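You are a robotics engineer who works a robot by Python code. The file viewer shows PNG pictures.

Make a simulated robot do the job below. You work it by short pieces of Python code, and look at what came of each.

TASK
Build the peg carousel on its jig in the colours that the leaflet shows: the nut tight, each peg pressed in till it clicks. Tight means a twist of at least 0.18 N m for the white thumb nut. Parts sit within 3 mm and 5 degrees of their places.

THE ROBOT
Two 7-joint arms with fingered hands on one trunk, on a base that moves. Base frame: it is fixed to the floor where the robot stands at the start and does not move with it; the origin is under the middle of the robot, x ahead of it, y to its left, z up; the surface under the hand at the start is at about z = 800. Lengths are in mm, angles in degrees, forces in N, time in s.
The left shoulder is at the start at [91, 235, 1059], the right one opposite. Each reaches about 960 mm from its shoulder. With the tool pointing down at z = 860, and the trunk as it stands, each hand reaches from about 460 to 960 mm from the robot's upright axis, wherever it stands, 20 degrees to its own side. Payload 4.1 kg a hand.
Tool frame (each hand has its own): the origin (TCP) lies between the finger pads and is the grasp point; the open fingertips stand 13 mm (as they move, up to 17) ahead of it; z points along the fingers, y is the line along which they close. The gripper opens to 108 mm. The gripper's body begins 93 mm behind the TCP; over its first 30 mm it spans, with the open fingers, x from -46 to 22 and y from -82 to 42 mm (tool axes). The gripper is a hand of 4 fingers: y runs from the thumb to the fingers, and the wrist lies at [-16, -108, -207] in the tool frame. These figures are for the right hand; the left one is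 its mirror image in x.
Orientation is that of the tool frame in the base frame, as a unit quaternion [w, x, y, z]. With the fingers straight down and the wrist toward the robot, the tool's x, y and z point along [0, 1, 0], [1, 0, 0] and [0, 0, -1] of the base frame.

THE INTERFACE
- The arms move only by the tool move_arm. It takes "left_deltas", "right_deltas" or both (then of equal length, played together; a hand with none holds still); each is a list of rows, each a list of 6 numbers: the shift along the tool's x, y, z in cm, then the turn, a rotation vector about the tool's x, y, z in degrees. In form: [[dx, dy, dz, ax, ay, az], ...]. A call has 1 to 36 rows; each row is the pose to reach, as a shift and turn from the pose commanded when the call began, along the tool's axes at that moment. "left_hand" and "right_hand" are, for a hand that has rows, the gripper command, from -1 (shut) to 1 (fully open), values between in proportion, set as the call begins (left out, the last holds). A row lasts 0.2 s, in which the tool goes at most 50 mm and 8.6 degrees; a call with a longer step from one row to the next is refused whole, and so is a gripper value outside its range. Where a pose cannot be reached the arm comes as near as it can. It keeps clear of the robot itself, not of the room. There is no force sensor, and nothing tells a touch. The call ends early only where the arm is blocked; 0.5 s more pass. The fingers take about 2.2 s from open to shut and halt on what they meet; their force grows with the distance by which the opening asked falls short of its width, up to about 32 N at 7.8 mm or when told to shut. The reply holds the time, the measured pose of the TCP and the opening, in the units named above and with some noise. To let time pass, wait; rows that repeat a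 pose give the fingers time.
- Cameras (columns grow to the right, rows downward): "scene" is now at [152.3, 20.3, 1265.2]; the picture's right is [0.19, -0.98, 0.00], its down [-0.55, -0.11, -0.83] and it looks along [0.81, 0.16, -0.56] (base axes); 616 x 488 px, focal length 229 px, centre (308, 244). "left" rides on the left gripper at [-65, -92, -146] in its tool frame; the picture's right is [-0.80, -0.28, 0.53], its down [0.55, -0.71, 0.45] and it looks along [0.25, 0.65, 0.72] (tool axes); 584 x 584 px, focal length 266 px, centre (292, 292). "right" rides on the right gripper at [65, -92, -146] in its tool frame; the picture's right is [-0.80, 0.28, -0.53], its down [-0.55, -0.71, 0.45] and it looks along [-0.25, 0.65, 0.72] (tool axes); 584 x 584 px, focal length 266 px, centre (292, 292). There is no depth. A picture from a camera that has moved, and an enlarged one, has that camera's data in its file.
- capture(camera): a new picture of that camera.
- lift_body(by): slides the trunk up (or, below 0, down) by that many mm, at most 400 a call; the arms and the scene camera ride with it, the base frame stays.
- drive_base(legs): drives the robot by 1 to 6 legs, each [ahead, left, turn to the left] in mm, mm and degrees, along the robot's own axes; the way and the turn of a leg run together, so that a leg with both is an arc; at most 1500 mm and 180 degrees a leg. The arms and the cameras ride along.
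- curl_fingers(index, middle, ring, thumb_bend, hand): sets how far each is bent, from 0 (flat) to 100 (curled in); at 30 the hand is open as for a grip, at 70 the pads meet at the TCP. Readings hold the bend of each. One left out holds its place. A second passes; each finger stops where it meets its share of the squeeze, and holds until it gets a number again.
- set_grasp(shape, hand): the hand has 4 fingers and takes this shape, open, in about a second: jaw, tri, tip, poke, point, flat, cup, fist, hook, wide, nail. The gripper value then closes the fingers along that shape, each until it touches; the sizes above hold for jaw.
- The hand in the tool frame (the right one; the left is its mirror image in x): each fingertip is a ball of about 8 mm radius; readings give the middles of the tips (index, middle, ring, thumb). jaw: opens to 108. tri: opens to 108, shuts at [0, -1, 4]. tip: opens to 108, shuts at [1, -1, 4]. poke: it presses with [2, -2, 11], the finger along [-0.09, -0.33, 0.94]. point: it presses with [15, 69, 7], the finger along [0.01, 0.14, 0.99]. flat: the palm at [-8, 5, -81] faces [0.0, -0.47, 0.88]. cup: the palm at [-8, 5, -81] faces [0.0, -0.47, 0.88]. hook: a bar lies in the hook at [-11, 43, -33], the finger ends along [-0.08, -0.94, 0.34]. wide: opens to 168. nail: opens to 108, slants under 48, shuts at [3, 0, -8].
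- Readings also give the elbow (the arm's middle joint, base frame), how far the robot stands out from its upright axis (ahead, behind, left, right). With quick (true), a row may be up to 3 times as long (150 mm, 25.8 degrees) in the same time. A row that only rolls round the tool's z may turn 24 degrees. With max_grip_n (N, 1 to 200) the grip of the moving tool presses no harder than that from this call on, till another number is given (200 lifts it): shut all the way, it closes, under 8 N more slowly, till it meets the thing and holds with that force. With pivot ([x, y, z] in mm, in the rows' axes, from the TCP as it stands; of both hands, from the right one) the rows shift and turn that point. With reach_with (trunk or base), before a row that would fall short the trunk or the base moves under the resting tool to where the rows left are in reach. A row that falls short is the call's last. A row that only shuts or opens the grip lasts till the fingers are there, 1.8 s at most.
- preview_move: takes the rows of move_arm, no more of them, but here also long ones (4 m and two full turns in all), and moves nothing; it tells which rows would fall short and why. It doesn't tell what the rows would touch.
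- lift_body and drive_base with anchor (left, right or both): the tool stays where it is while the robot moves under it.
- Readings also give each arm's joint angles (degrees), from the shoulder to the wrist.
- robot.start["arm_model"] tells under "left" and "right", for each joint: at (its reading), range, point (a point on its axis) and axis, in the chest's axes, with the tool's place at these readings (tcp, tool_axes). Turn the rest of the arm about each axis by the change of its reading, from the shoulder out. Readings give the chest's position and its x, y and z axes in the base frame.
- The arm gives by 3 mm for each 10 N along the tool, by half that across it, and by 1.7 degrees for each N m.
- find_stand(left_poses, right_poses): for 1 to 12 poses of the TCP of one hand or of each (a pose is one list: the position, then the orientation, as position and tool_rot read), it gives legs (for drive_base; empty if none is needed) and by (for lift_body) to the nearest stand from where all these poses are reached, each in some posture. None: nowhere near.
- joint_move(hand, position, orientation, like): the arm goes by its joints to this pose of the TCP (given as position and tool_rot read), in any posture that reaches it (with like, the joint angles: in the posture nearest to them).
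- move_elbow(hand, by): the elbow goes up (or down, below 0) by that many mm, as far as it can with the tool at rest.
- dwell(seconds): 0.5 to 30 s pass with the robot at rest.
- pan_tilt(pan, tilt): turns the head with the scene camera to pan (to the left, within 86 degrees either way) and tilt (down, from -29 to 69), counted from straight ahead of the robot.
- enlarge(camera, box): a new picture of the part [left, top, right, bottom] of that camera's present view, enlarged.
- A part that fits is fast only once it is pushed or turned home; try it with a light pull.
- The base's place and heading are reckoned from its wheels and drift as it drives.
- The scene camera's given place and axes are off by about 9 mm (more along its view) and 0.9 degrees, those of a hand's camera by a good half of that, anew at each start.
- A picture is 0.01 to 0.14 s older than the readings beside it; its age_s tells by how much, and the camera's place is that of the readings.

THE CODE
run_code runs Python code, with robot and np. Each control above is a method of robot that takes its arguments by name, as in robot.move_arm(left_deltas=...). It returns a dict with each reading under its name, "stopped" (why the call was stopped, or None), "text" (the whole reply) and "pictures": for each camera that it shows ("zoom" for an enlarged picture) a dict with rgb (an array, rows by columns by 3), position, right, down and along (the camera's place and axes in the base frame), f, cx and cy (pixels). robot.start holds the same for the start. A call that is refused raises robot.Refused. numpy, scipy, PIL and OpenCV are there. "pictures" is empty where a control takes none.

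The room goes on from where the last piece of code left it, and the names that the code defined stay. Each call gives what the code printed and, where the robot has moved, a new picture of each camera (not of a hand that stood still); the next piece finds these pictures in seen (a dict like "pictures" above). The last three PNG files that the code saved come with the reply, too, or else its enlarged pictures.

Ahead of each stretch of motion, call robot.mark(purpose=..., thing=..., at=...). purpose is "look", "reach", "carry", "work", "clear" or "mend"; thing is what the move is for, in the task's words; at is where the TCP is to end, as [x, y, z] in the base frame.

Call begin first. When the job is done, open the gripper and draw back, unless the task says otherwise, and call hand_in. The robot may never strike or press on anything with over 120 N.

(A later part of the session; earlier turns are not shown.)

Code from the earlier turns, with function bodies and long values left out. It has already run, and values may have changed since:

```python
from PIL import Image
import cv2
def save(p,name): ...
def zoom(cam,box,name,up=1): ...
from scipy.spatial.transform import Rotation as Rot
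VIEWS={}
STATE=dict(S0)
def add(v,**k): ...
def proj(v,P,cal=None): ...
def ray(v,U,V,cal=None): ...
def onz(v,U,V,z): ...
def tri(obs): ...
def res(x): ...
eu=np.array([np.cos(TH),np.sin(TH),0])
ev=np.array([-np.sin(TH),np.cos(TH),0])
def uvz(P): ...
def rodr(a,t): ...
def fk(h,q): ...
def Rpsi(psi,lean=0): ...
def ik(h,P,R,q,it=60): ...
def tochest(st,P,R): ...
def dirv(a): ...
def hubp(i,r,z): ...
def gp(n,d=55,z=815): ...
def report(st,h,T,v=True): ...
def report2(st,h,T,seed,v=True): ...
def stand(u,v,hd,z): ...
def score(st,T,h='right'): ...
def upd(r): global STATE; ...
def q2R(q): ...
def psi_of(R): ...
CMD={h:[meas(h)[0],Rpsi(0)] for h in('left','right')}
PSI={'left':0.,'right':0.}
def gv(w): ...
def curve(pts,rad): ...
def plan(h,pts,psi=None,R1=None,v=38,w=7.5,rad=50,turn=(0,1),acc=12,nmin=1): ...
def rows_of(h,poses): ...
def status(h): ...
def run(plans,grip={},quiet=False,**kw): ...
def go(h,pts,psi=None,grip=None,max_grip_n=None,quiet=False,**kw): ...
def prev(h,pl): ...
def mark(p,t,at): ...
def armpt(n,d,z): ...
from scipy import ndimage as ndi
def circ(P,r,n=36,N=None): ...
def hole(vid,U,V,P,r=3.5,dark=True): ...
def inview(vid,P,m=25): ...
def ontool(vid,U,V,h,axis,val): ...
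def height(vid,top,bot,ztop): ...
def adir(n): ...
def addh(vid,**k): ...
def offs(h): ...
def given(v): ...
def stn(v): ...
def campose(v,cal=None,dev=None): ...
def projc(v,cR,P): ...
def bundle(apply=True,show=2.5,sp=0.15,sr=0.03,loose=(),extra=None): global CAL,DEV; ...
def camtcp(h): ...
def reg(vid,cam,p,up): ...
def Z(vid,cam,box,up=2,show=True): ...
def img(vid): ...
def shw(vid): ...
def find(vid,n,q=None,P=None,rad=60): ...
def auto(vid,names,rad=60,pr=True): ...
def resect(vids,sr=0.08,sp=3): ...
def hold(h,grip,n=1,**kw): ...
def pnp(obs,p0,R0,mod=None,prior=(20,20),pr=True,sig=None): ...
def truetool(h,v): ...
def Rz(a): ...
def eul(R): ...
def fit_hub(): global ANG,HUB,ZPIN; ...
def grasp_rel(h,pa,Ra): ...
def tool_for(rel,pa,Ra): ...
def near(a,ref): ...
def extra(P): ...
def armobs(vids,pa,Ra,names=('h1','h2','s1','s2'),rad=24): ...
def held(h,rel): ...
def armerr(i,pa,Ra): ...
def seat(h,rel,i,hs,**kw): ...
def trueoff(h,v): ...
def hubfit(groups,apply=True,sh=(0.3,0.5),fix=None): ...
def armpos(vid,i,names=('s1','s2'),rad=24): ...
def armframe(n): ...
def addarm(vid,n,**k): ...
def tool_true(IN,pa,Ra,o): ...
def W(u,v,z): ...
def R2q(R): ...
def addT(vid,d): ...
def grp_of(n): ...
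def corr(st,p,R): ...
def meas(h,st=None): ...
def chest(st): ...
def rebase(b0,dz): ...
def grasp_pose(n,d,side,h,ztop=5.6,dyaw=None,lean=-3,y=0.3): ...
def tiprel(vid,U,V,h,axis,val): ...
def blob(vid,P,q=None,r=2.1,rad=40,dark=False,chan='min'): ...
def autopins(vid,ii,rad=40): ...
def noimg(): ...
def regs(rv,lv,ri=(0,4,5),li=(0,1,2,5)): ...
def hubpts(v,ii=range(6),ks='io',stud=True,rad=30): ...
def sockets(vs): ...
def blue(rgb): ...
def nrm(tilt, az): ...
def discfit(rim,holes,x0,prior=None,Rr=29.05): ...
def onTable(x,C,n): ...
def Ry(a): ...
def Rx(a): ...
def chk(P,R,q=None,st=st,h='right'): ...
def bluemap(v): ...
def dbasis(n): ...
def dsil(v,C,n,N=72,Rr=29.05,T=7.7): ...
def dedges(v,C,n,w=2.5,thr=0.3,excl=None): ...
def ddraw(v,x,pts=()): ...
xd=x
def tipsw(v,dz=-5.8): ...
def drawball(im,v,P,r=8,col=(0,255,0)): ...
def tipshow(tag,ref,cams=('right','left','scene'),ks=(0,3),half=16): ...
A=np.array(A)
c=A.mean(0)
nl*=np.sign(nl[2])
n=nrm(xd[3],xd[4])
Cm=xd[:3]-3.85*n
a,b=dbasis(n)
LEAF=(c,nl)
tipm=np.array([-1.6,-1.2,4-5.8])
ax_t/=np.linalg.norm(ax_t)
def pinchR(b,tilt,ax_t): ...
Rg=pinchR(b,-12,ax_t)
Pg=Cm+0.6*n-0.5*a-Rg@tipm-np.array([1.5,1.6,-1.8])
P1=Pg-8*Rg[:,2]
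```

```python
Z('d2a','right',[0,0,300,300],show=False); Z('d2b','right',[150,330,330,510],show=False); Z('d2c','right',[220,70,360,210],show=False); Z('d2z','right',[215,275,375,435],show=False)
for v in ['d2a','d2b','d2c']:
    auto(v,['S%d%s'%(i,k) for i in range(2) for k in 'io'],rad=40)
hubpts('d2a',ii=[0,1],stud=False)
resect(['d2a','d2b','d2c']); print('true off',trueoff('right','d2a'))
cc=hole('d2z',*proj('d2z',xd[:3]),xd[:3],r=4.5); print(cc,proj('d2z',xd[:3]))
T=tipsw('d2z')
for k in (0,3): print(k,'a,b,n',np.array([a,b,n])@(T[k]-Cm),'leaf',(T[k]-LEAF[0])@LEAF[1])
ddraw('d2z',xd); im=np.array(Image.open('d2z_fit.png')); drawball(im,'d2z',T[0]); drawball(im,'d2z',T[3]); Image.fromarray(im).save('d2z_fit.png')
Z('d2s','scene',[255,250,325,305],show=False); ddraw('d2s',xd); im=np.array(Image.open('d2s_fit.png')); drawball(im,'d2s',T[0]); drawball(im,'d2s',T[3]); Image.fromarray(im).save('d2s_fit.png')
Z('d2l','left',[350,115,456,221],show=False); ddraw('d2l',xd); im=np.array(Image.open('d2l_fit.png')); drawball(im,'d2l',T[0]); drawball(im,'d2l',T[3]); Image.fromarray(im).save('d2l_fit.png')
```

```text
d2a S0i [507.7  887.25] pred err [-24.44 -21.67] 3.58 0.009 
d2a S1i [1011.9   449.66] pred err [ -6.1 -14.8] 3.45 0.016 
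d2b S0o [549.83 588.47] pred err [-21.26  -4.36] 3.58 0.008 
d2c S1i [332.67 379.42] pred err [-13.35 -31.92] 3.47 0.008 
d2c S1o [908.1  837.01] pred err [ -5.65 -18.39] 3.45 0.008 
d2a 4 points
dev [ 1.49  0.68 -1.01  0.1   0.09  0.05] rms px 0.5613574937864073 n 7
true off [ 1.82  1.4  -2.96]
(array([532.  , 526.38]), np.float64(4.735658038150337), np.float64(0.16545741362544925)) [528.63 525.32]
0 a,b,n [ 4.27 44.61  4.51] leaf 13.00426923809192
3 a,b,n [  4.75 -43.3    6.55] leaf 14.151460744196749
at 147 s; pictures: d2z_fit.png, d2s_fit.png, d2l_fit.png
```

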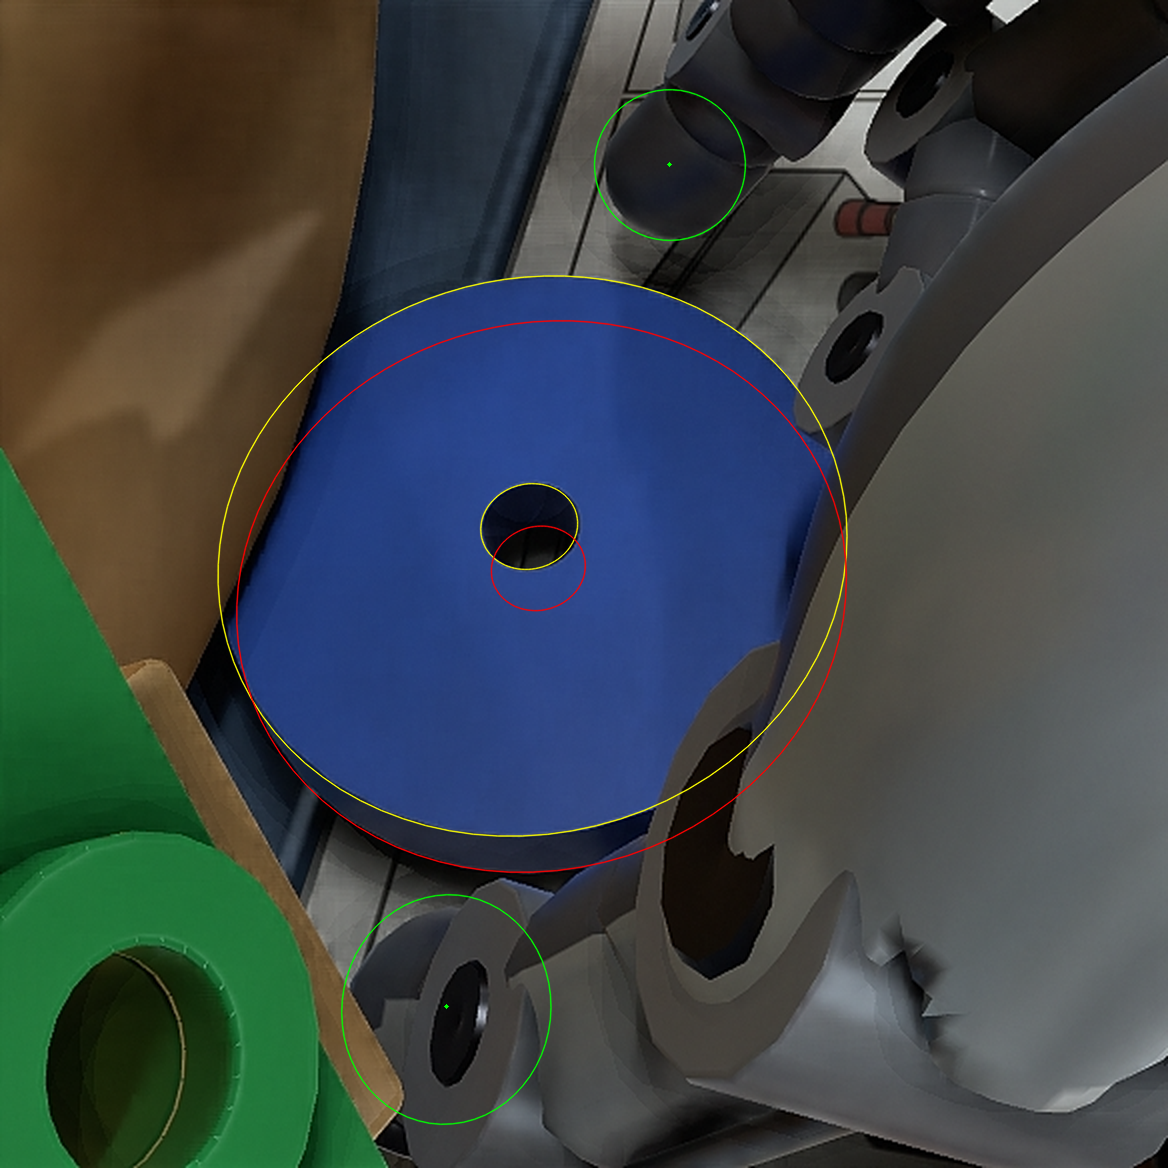

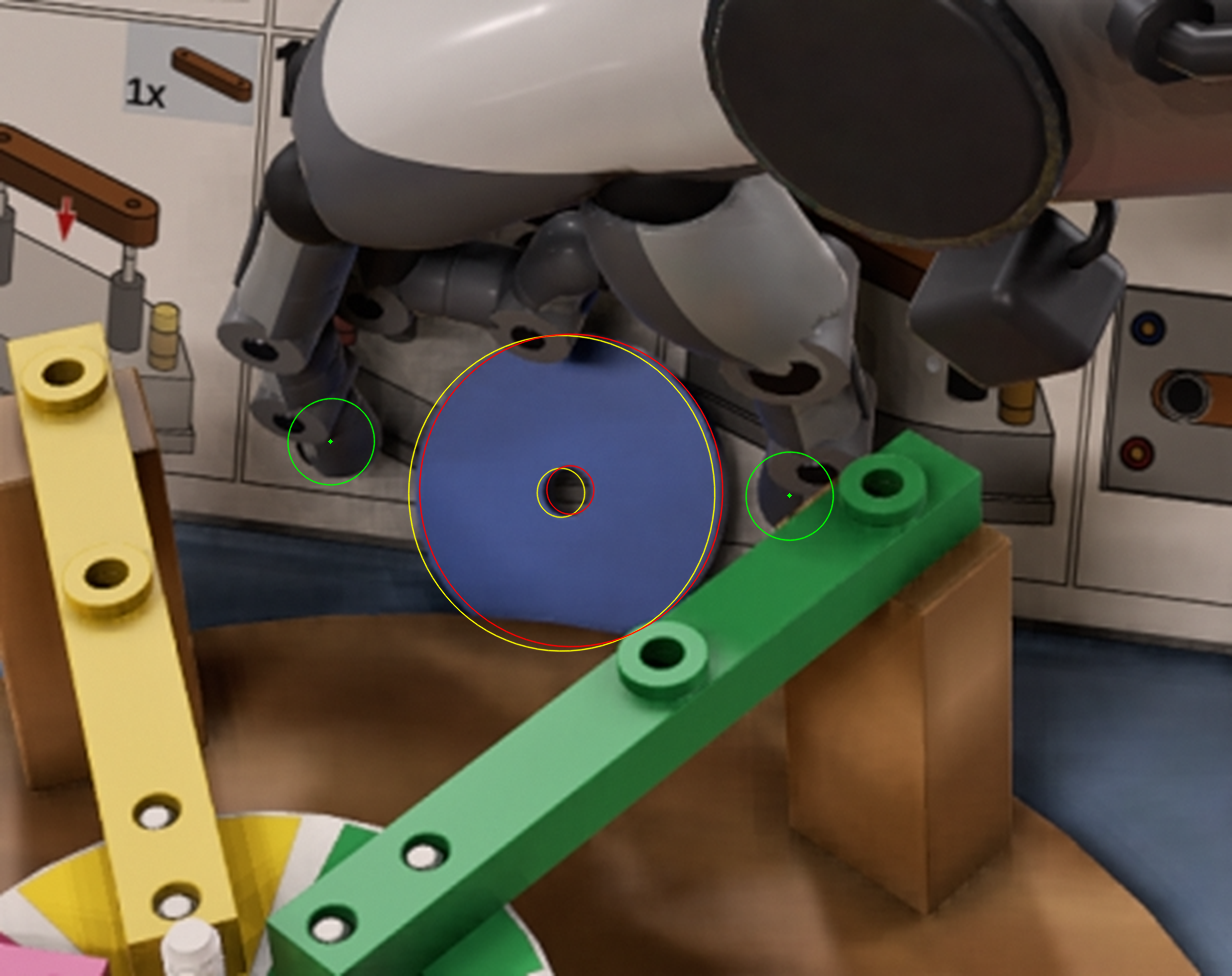

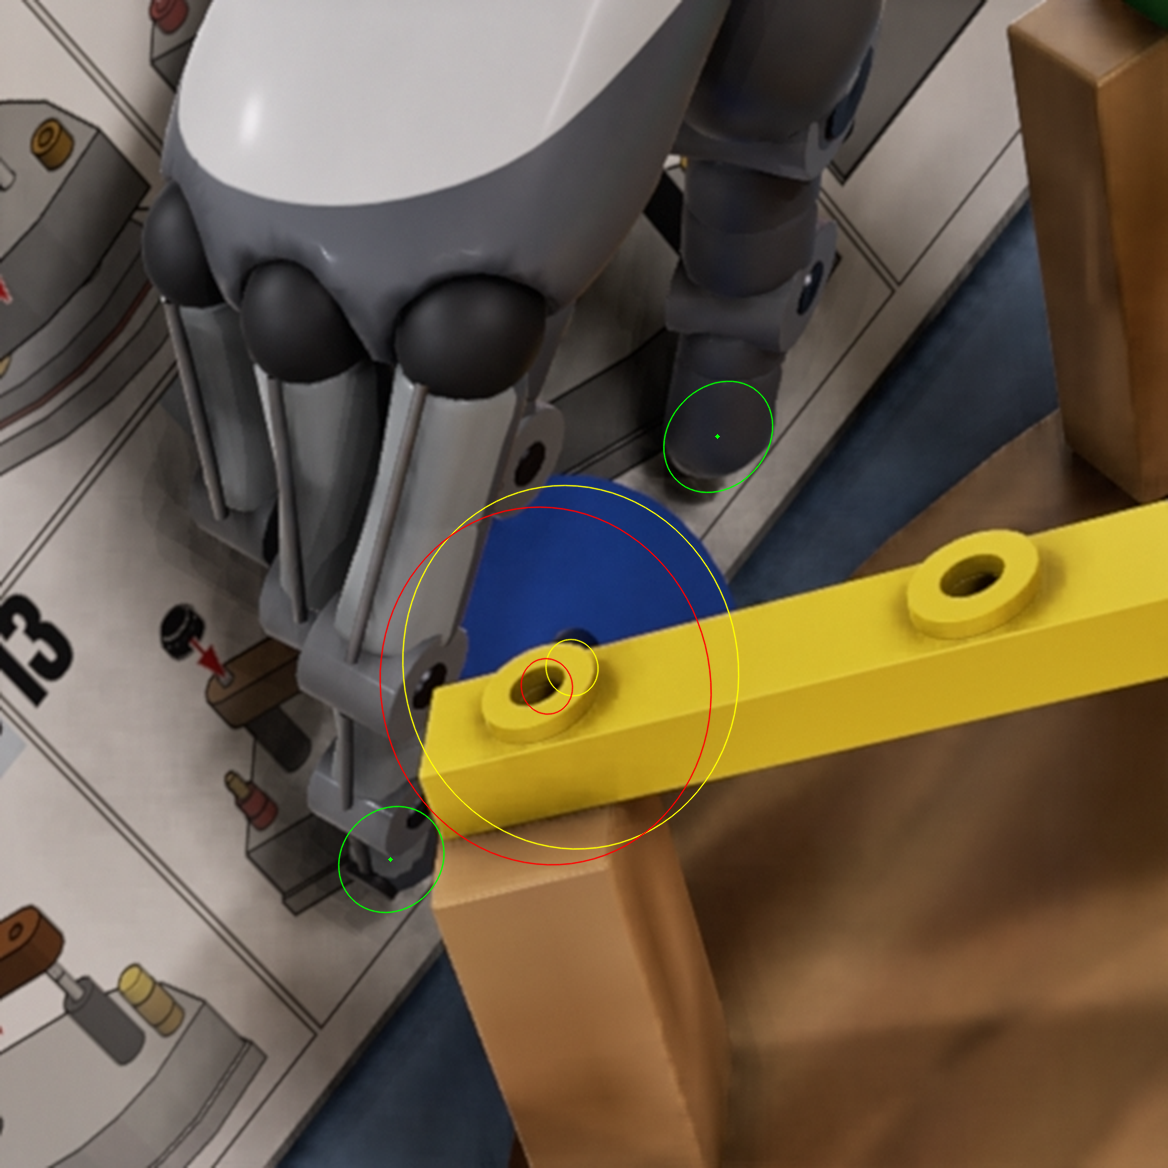

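```python
J=tri([('d2z',853,347),('d2s',520,337),('d2l',530,462)]); print('middle knuckle a,b,n',np.array([a,b,n])@(J-Cm))
p,R=truetool('right','d2z'); ax=R@np.array([3.2,74,1.8])/74.1; print('axis',np.array([a,b,n])@ax)
dR=Rot.from_rotvec(np.cross(ax,b)).as_matrix(); tipm=np.array([-1.6,0,4.1-5.8])
dp=Cm+0.5*n-0.3*a-(p+dR@R@tipm); print(dp)
go('right',[CMD['right'][0]+dp],psi_of(dR@CMD['right'][1]),R1=dR@CMD['right'][1],grip=gv(64),v=5,acc=4)
print(STATE['right_fingertips'])
Z('d3a','right',[0,0,300,300],show=False); Z('d3b','right',[150,300,330,480],show=False); Z('d3c','right',[220,50,360,190],show=False); Z('d3z','right',[215,265,375,425],show=False)
for v in ['d3a','d3b','d3c']:
    auto(v,['S%d%s'%(i,k) for i in range(2) for k in 'io'],rad=40,pr=False)
hubpts('d3a',ii=[0,1],stud=False)
resect(['d3a','d3b','d3c']); print('true off',trueoff('right','d3a'))
T=tipsw('d3z')
for k in (0,3): print(k,'a,b,n',np.array([a,b,n])@(T[k]-Cm),'leaf',(T[k]-LEAF[0])@LEAF[1])
ddraw('d3z',xd); im=np.array(Image.open('d3z_fit.png')); drawball(im,'d3z',T[0]); drawball(im,'d3z',T[3]); Image.fromarray(im).save('d3z_fit.png')
```

```text
middle knuckle a,b,n [29.57  2.8  35.56]
axis [ 0.    1.   -0.02]
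[ 1.66 -0.34 -6.52]
right t 147.8 at [757.6 254.9 828.6] off [ 0.36  0.08 -1.32] rot off [-0.29  0.04 -0.37] w 58.6 q [ 87.  16. -86.  74.  89. -36. -16.] stop None
[[0.3, 35.3, 3.9], [-9.0, -3.9, -51.6], [-27.4, -7.9, -60.4], [-4.2, -36.9, 2.5]]
d3a 4 points
dev [ 1.51  0.86 -1.62 -0.07  0.12  0.06] rms px 0.5466549837326939 n 7
true off [ 1.49  0.86 -3.22]
0 a,b,n [-0.39 34.88  1.76] leaf 10.98566874604894
3 a,b,n [  0.42 -37.46   0.57] leaf 9.03319077630014
at 148 s; pictures: scene, right, d3z_fit.png
```

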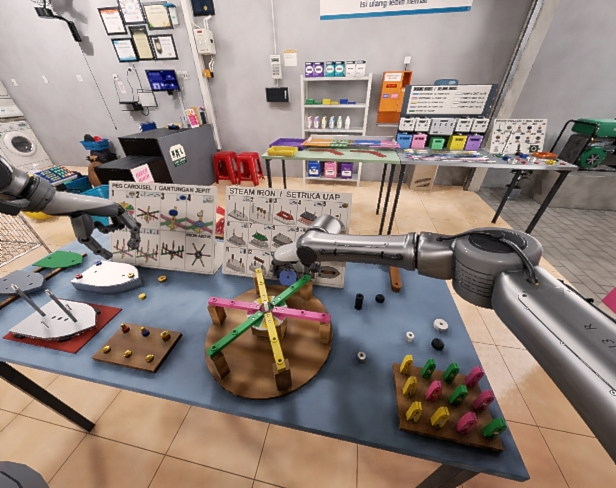

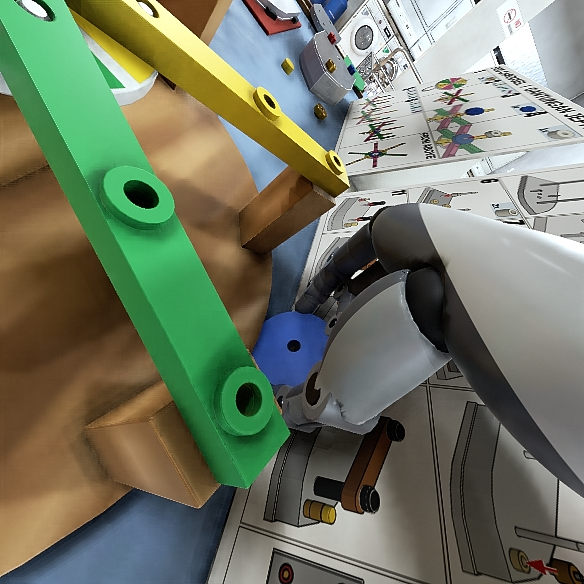

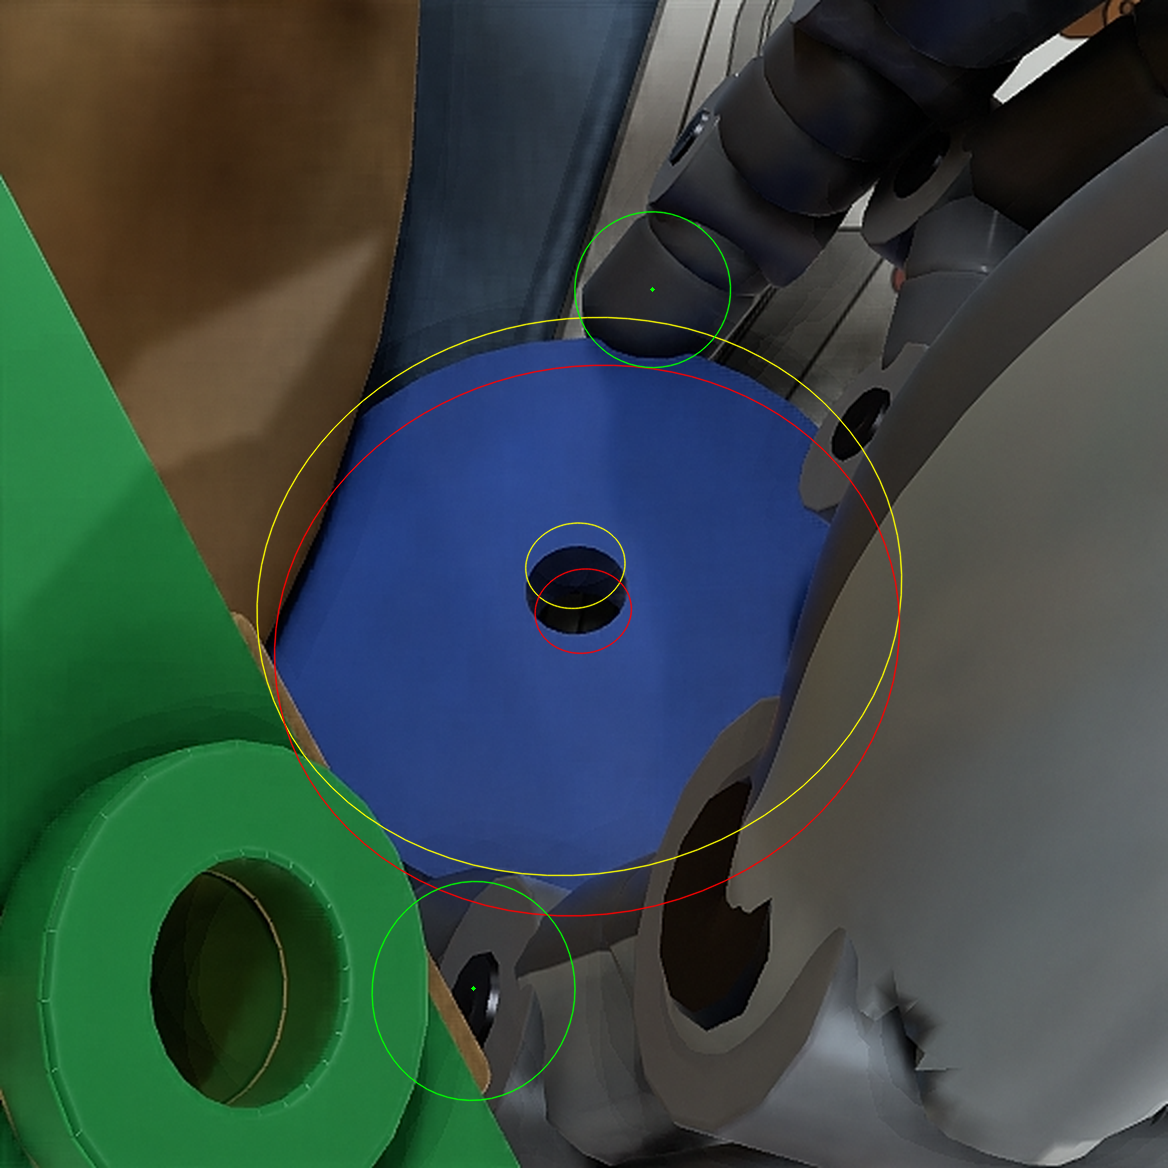

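```python
mark('mend','blue disc',CMD['right'][0])
hold('right',-1,1,max_grip_n=5)
def discin(v,x0,holeUV=None,excl=None,extra=[],pr=None):
    x=np.array(x0,float)
    for it in range(3):
        n_=nrm(x[3],x[4]); rim=dedges(v,x[:3],n_,excl=excl,w=3.5 if it==0 else 2)
        x=discfit(rim+extra,[(v,*holeUV)] if holeUV is not None else [],x,pr)
    return x,rim
Z('d4a','right',[0,0,300,300],show=False); Z('d4b','right',[150,300,330,480],show=False); Z('d4c','right',[220,50,360,190],show=False); Z('d4z','right',[215,265,375,425],show=False)
for v in ['d4a','d4b','d4c']:
    auto(v,['S%d%s'%(i,k) for i in range(2) for k in 'io'],rad=40,pr=False)
hubpts('d4a',ii=[0,1],stud=False)
resect(['d4a','d4b','d4c']); print('true off',trueoff('right','d4a'))
x=xd.copy(); x[:3]-=2.3*b
T=tipsw('d4z')
ddraw('d4z',x); im=np.array(Image.open('d4z_fit.png')); drawball(im,'d4z',T[0]); drawball(im,'d4z',T[3]); Image.fromarray(im).save('d4z_fit.png')
Z('d4s','scene',[255,250,325,305]); Z('d4l','left',[350,115,456,221])
```

```text
right t 149.3 at [757.6 254.8 828.6] off [ 0.36 -0.02 -1.32] rot off [-0.29  0.04 -0.37] w 50.2 q [ 87.  16. -86.  74.  89. -36. -16.] stop None
[[-0.1, 30.9, 4.0], [-9.6, -3.1, -56.0], [-27.0, -7.5, -64.2], [-3.8, -35.8, 3.2]] [53.0, 96.0, 97.0, 49.0]
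d4a 4 points
dev [ 1.5   0.84 -1.58 -0.06  0.12  0.07] rms px 0.584344459069839 n 7
true off [ 1.47  0.78 -3.16]
at 149 s; pictures: scene, right, d4z_fit.png, d4s.png, d4l.png
```

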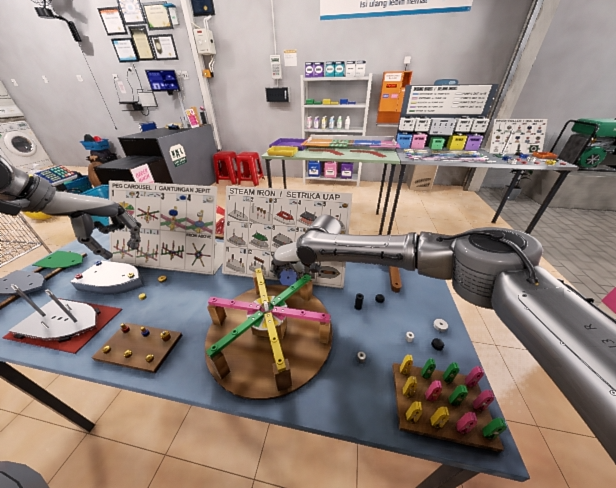

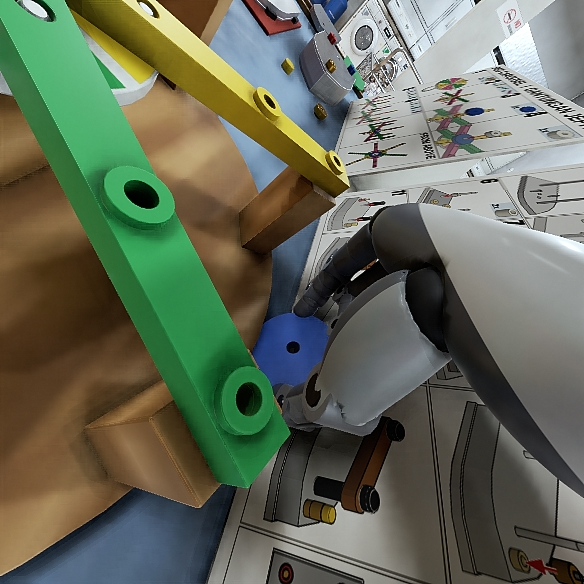

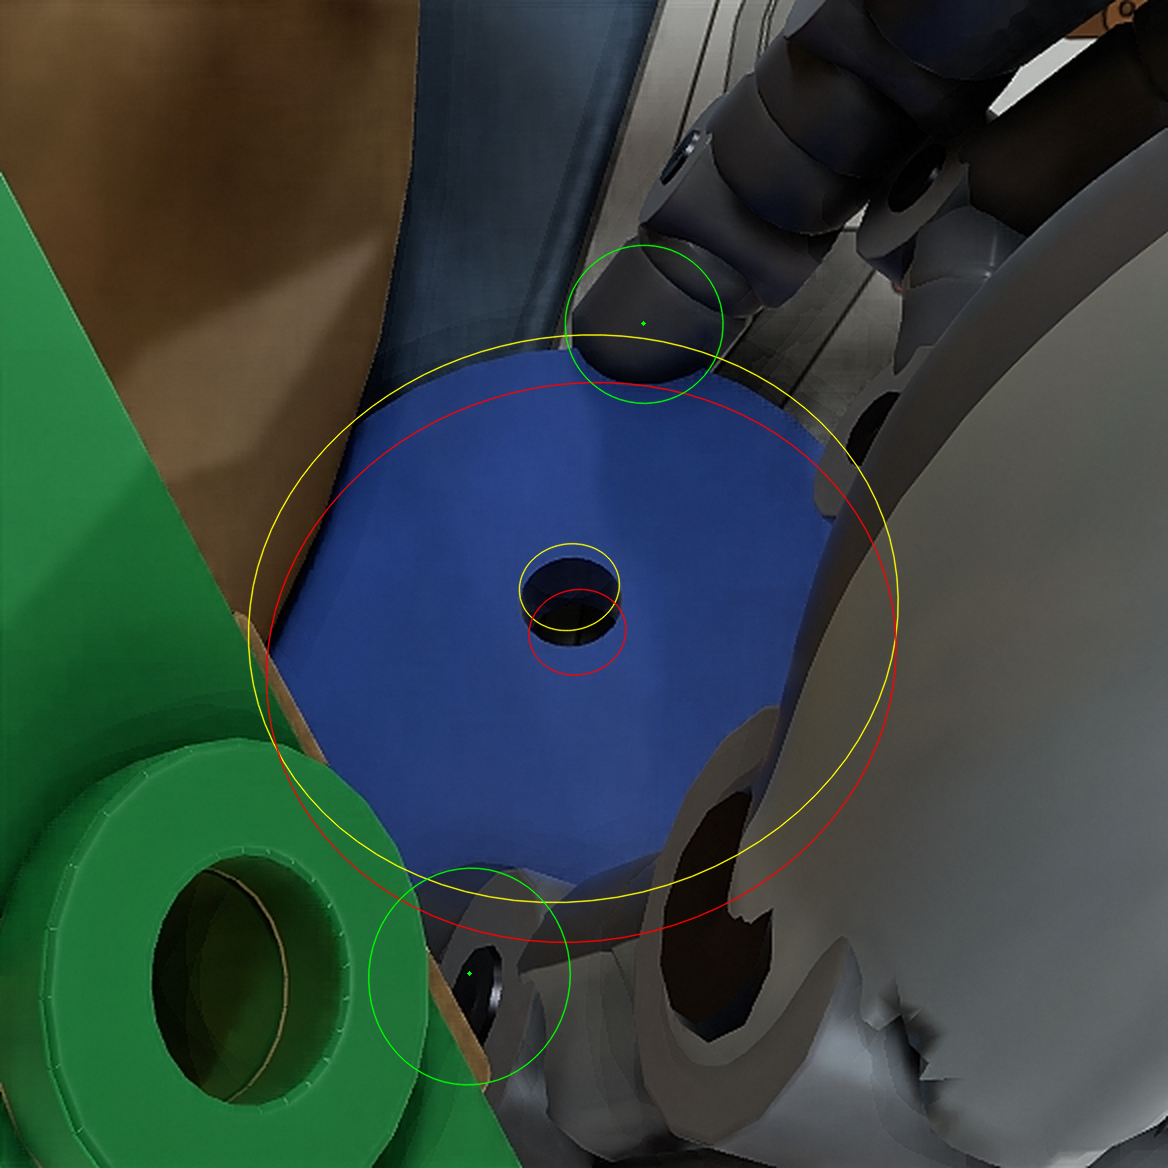

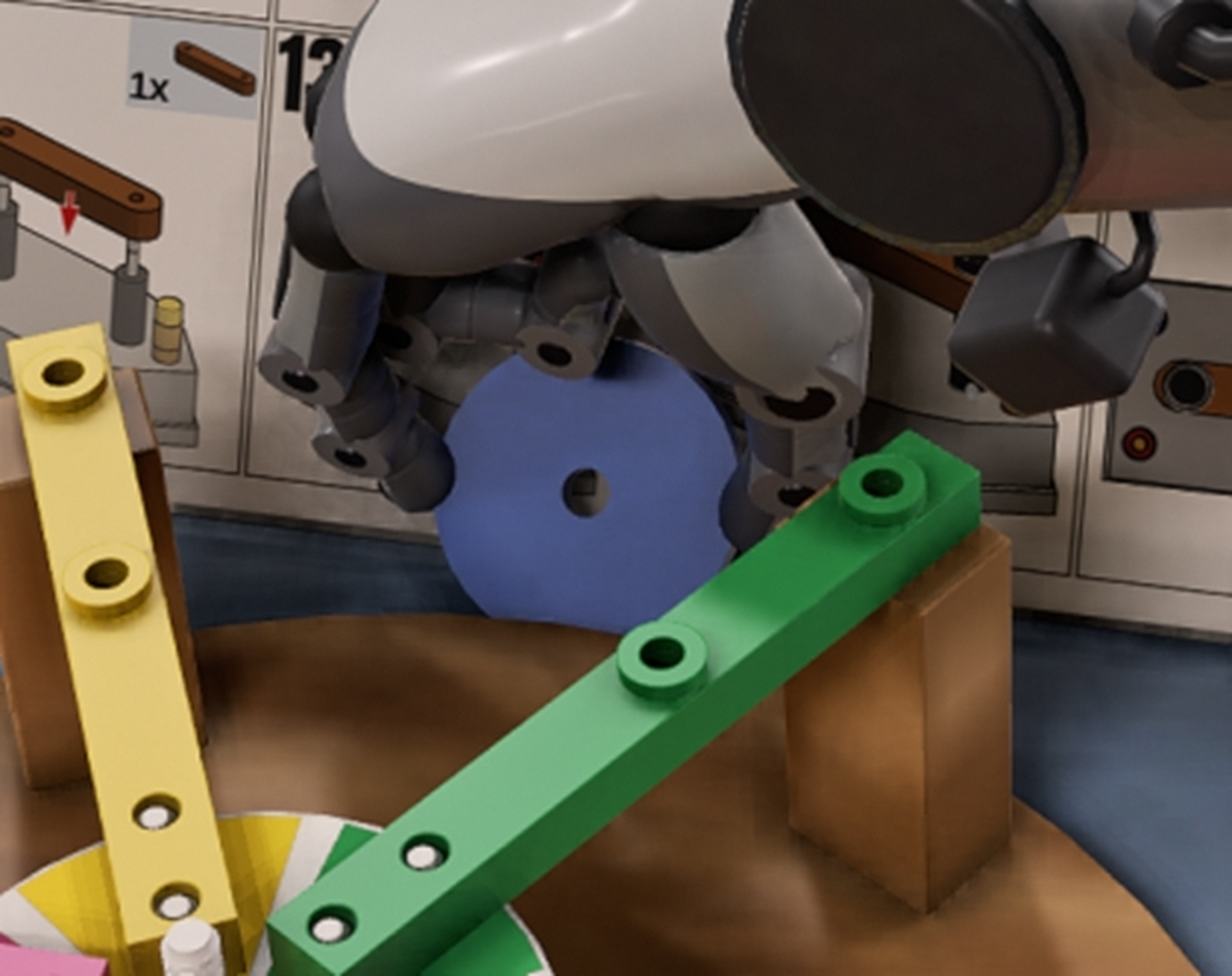

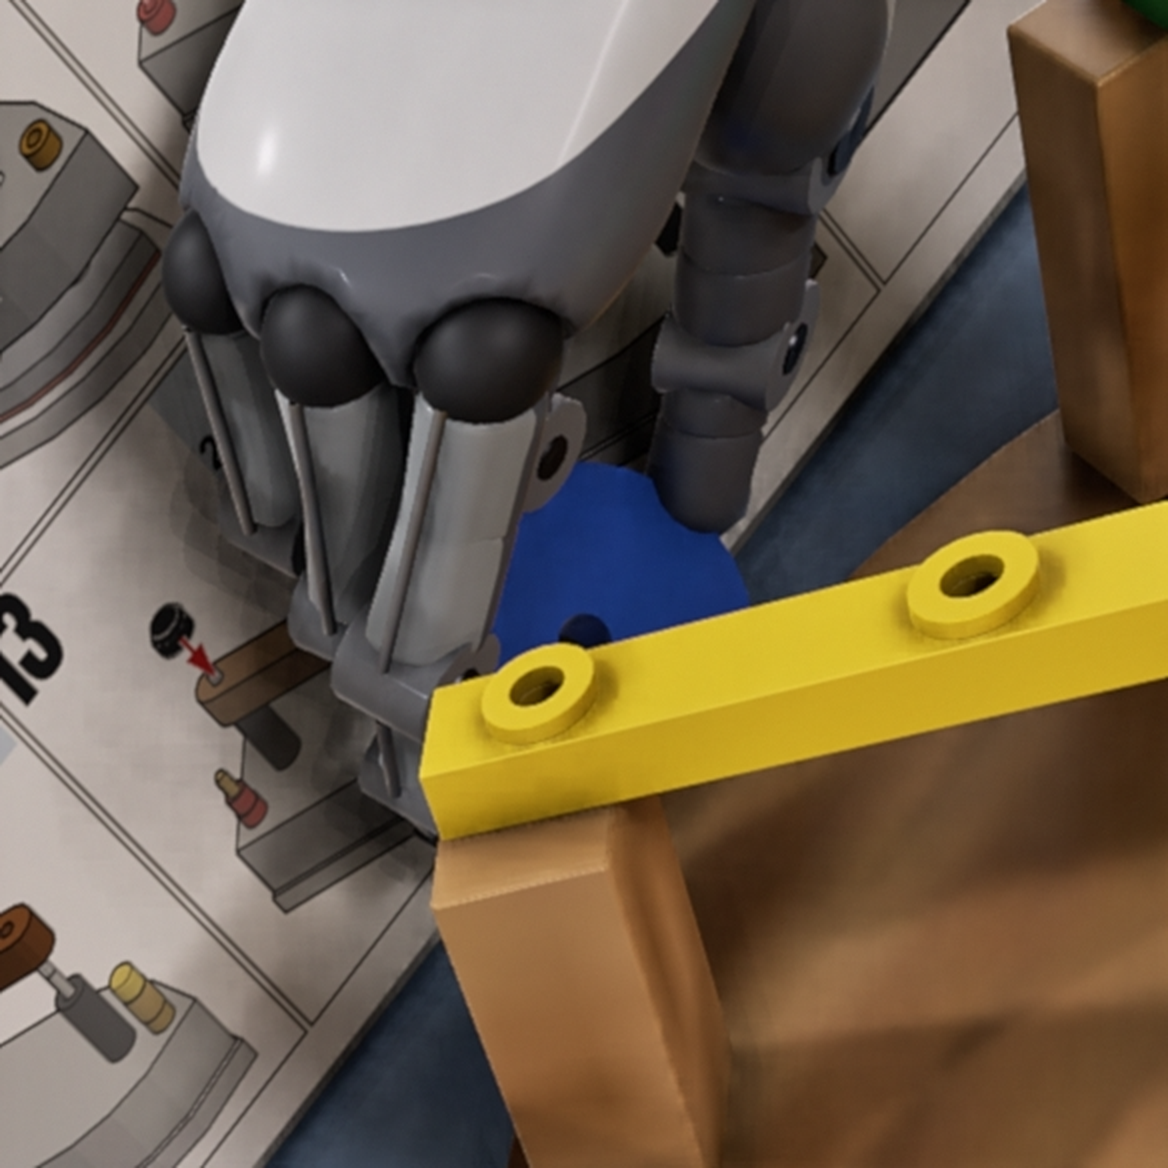

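```python
def holeuv(v,C,n,r=4.5,w=1.6,c0=None):
    """middle of the disc's hole mouth, from the blue/dark edge"""
    a_,b_=dbasis(n); th=np.linspace(0,2*np.pi,48,endpoint=False); D=np.outer(np.cos(th),a_)+np.outer(np.sin(th),b_)
    E=proj(v,C+r*D)-proj(v,C); c=proj(v,C) if c0 is None else np.array(c0,float); up=VIEWS[v]['up']; g=VIEWS[v]['rgb'].astype(np.float32); g=g[...,2]-0.7*g[...,0]
    xs=np.arange(-70,71,2.); X,Y=np.meshgrid(xs,xs)
    def samp(k): return np.stack([ndi.map_coordinates(g,[(c[1]+Y+k*e[1])/up-.5,(c[0]+X+k*e[0])/up-.5],order=1,mode='nearest') for e in E[::2]])
    sc=np.sort(samp(1.15)-samp(0.85),0)[:20].mean(0); i=np.unravel_index(sc.argmax(),sc.shape); c=c+[X[i],Y[i]]
    ts=np.linspace(0.7,1.3,41)
    for it in range(2):
        pts=[]
        for e in E:
            q=(c+ts[:,None]*e)/up-0.5; pr=ndi.map_coordinates(g,[q[:,1],q[:,0]],order=1,mode='nearest'); d=np.gradient(ndi.gaussian_filter1d(pr,1.2)); k=int(np.argmax(d[2:-2]))+2
            ww=np.clip(d[max(k-4,0):k+5]-0.4*d[k],0,None); pts.append(ts[max(k-4,0):k+5]@ww/max(ww.sum(),1e-9))
        pts=np.array(pts); A=np.c_[np.ones_like(th),np.cos(th),np.sin(th)]; ww=np.ones(48)
        for j in range(5):
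            co=np.linalg.lstsq(A*ww[:,None],pts*ww,rcond=None)[0]; rr=pts-A@co; ww=1/np.sqrt(1+(rr/0.03)**2)
        c=c+co[1]*(E[0]-E[24])/2+co[2]*(E[12]-E[36])/2
    return c,co[0]*r,np.median(np.abs(rr))
h4=holeuv('d4z',x[:3],n); print(h4); C4=tri([('d4z',*h4[0]),('d4s',586,493)]); print(C4,np.array([a,b,n])@(C4-xd[:3]))
mark('mend','blue disc',CMD['right'][0]+[0,0,25])
go('right',[CMD['right'][0]+[0,0,25]+2*eu],PSI['right'],R1=CMD['right'][1],v=10,acc=6)
print(STATE['right_fingertips'])
Z('d5z','right',[215,265,375,425]); Z('d5s','scene',[255,240,325,295]); 
h5=holeuv('d5z',C4+[0,0,25]+2*eu,n,c0=h4[0]); print(h5)
```

```text
(array([570.96, 601.33]), np.float64(4.589088943744169), np.float64(0.011596166692982357))
[758.07 250.44 833.28] [ 0.85 -5.19  2.19]
right t 150.8 at [760.8 255.2 851.9] off [ 1.62 -0.1  -3.02] rot off [-0.29  0.04 -0.37] w 49.5 q [ 89.  17. -85.  75.  92. -37. -17.] stop None
[[0.4, 29.9, 4.9], [-8.9, -3.2, -61.2], [-26.8, -5.8, -68.5], [-3.8, -35.8, 3.2]]
(array([569.58, 602.93]), np.float64(4.5060106522209376), np.float64(0.011293642710932084))
at 151 s; pictures: scene, right, d5z.png, d5s.png
```

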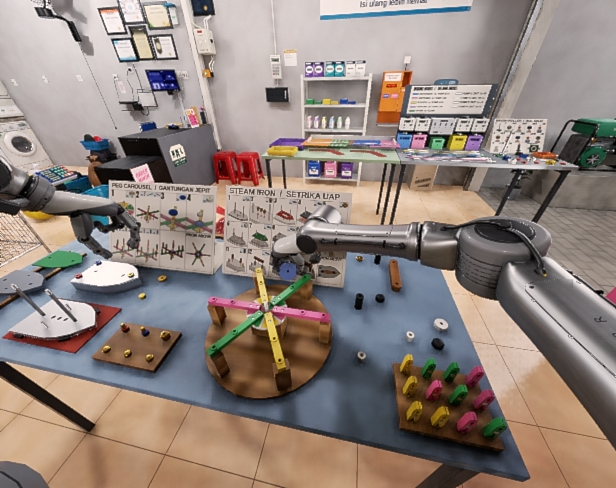

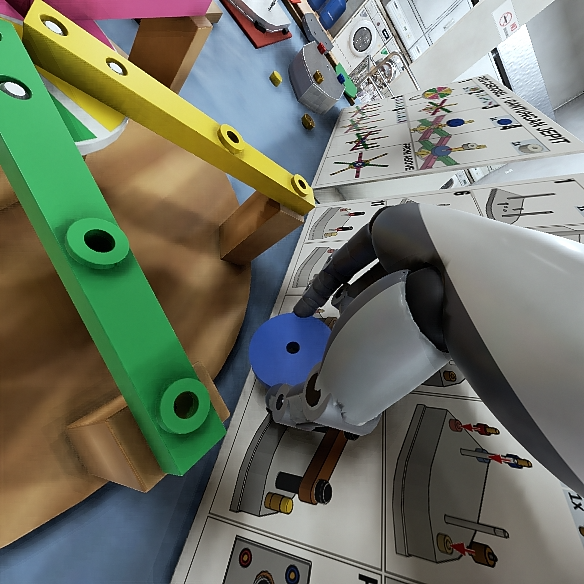

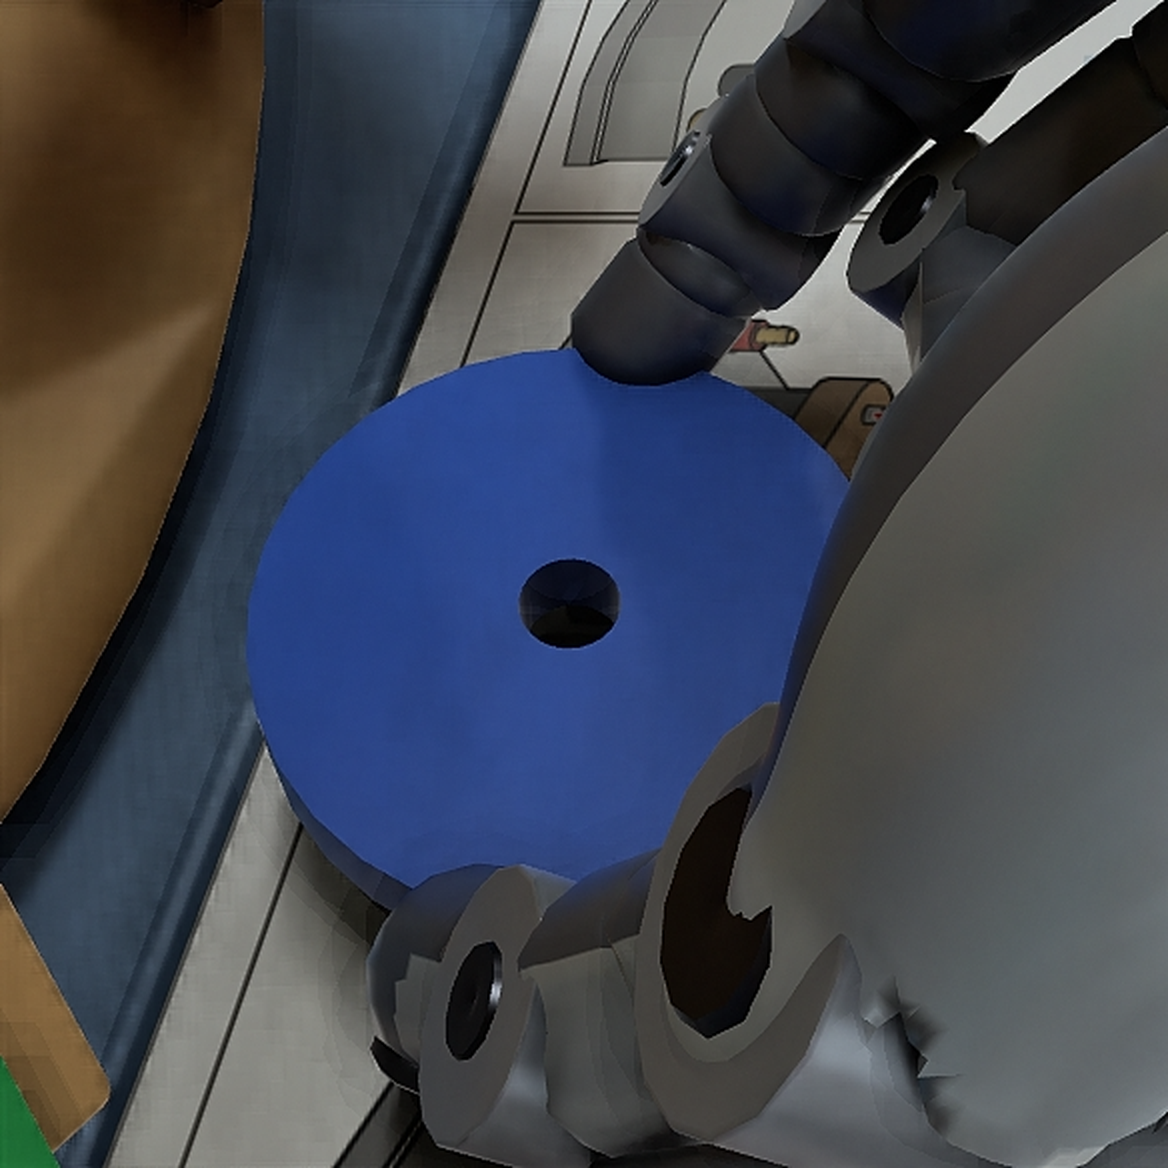

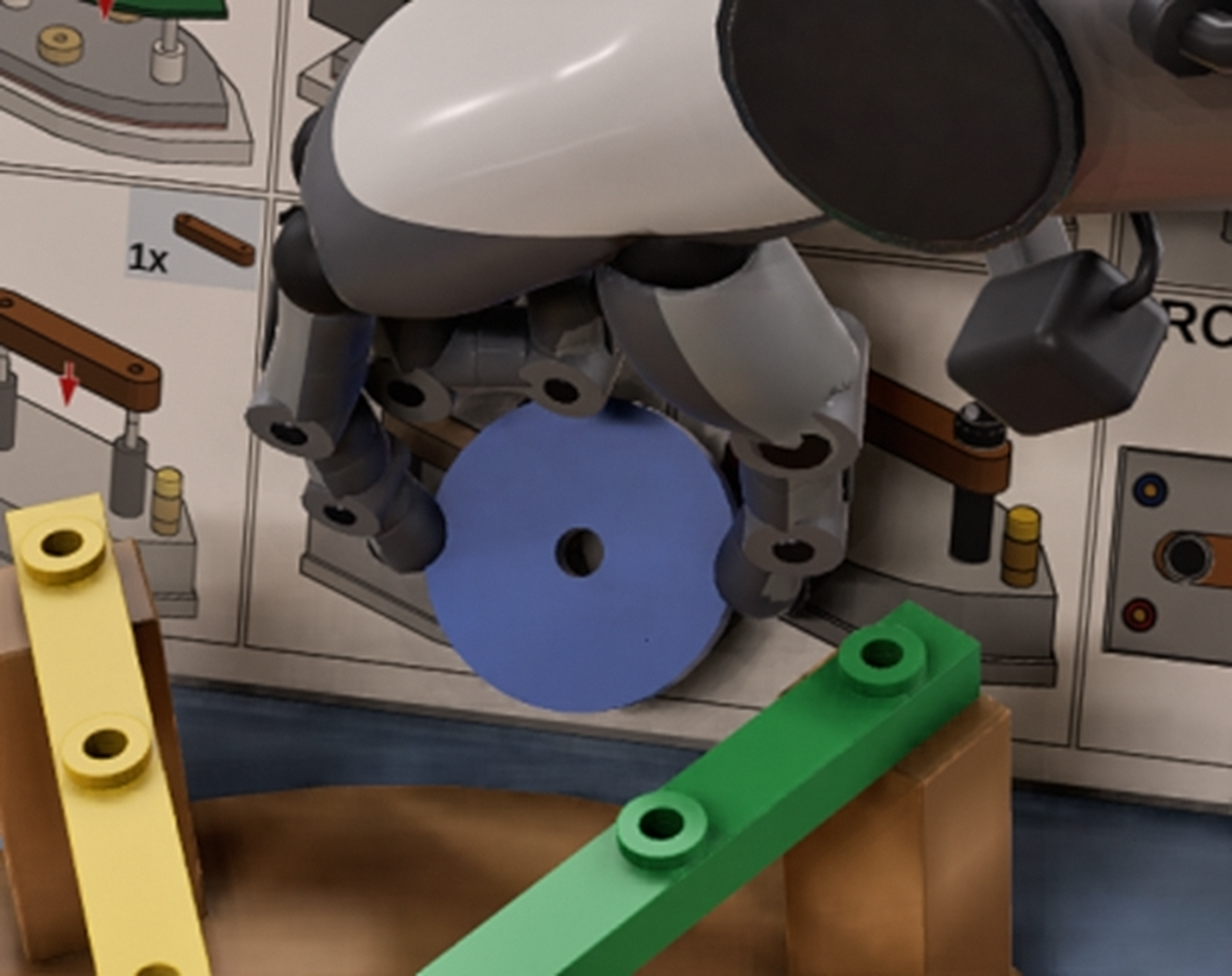

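```python
Z('d5a','right',[0,0,300,300],show=False); Z('d5b','right',[110,320,290,500],show=False); Z('d5c','right',[190,80,330,220],show=False)
for v in ['d5a','d5b','d5c']:
    auto(v,['S%d%s'%(i,k) for i in range(2) for k in 'io'],rad=40,pr=False)
hubpts('d5a',ii=[0,1],stud=False); resect(['d5a','d5b','d5c']); print('true off',trueoff('right','d5a'))
def refscene(tag):
    Z(tag,'scene',[200,250,340,362],show=False); hubpts(tag,rad=14); auto(tag,['S%d%s'%(i,k) for i in range(6) for k in 'io'],rad=14,pr=False); resect([tag],sr=0.05,sp=2)
def refleft(tag):
    Z(tag,'left',[380,90,584,294],show=False); hubpts(tag,rad=20); auto(tag,['S%d%s'%(i,k) for i in range(6) for k in 'io'],rad=20,pr=False); resect([tag])
refscene('d5sr'); refleft('d5lr'); Z('d5l','left',[340,105,446,211],show=False)
C5=tri([('d5z',*h5[0]),('d5s',579,552)]); x=np.r_[C5,51,1]
for it in range(3):
    n_=nrm(x[3],x[4]); rim=dedges('d5z',x[:3],n_,excl=lambda U,V:(V>860) or (U>800 and V>480) or (560<U<720))+dedges('d5s',x[:3],n_,excl=lambda U,V:(V<420) or (U<460 and V<580) or (U>700 and 500<V<620))
    x=discfit(rim,[('d5z',*h5[0]),('d5s',579,552)],x)
for v in ['d5z','d5s','d5l']: ddraw(v,x,rim)
p,R=truetool('right','d5z'); DC=R.T@(x[:3]-p); DN=R.T@nrm(x[3],x[4]); print('in hand',DC,DN)
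T=tipsw('d5z'); n5=nrm(x[3],x[4]); a5,b5=dbasis(n5)
for k in (0,3): print(k,np.array([a5,b5,n5])@(T[k]-x[:3]+3.85*n5))
```

```text
d5a 5 points
dev [ 1.05  1.47 -0.01 -0.03  0.13  0.06] rms px 0.5337695975170584 n 8
true off [ 2.27  1.39 -3.24]
d5sr 11 points
dev [ 1.35 -0.62 -0.86  0.    0.    0.01] rms px 0.20368037324626945 n 22
d5lr 12 points
dev [ 0.36 -0.11 -1.36  0.09 -0.03  0.02] rms px 0.3661580303688077 n 18
centre [762.54 253.84 855.97] [800.96  66.02 855.97] tilt 47.1 az 0.5 rms 2.04 sd [0.1  0.09 0.13 0.25 0.45]
centre [762.5  253.83 856.17] [800.92  66.02 856.17] tilt 46.8 az -0.2 rms 2.0 sd [0.1  0.09 0.12 0.27 0.47]
centre [762.5  253.84 856.16] [800.93  66.03 856.16] tilt 46.8 az -0.2 rms 2.03 sd [0.1  0.09 0.13 0.27 0.48]
in hand [-1.34 -2.81 -4.42] [ 0.57  0.01 -0.82]
0 [-1.84 32.86  2.39]
3 [ -0.66 -32.96   0.52]
at 151 s; pictures: d5z_fit.png, d5s_fit.png, d5l_fit.png
```

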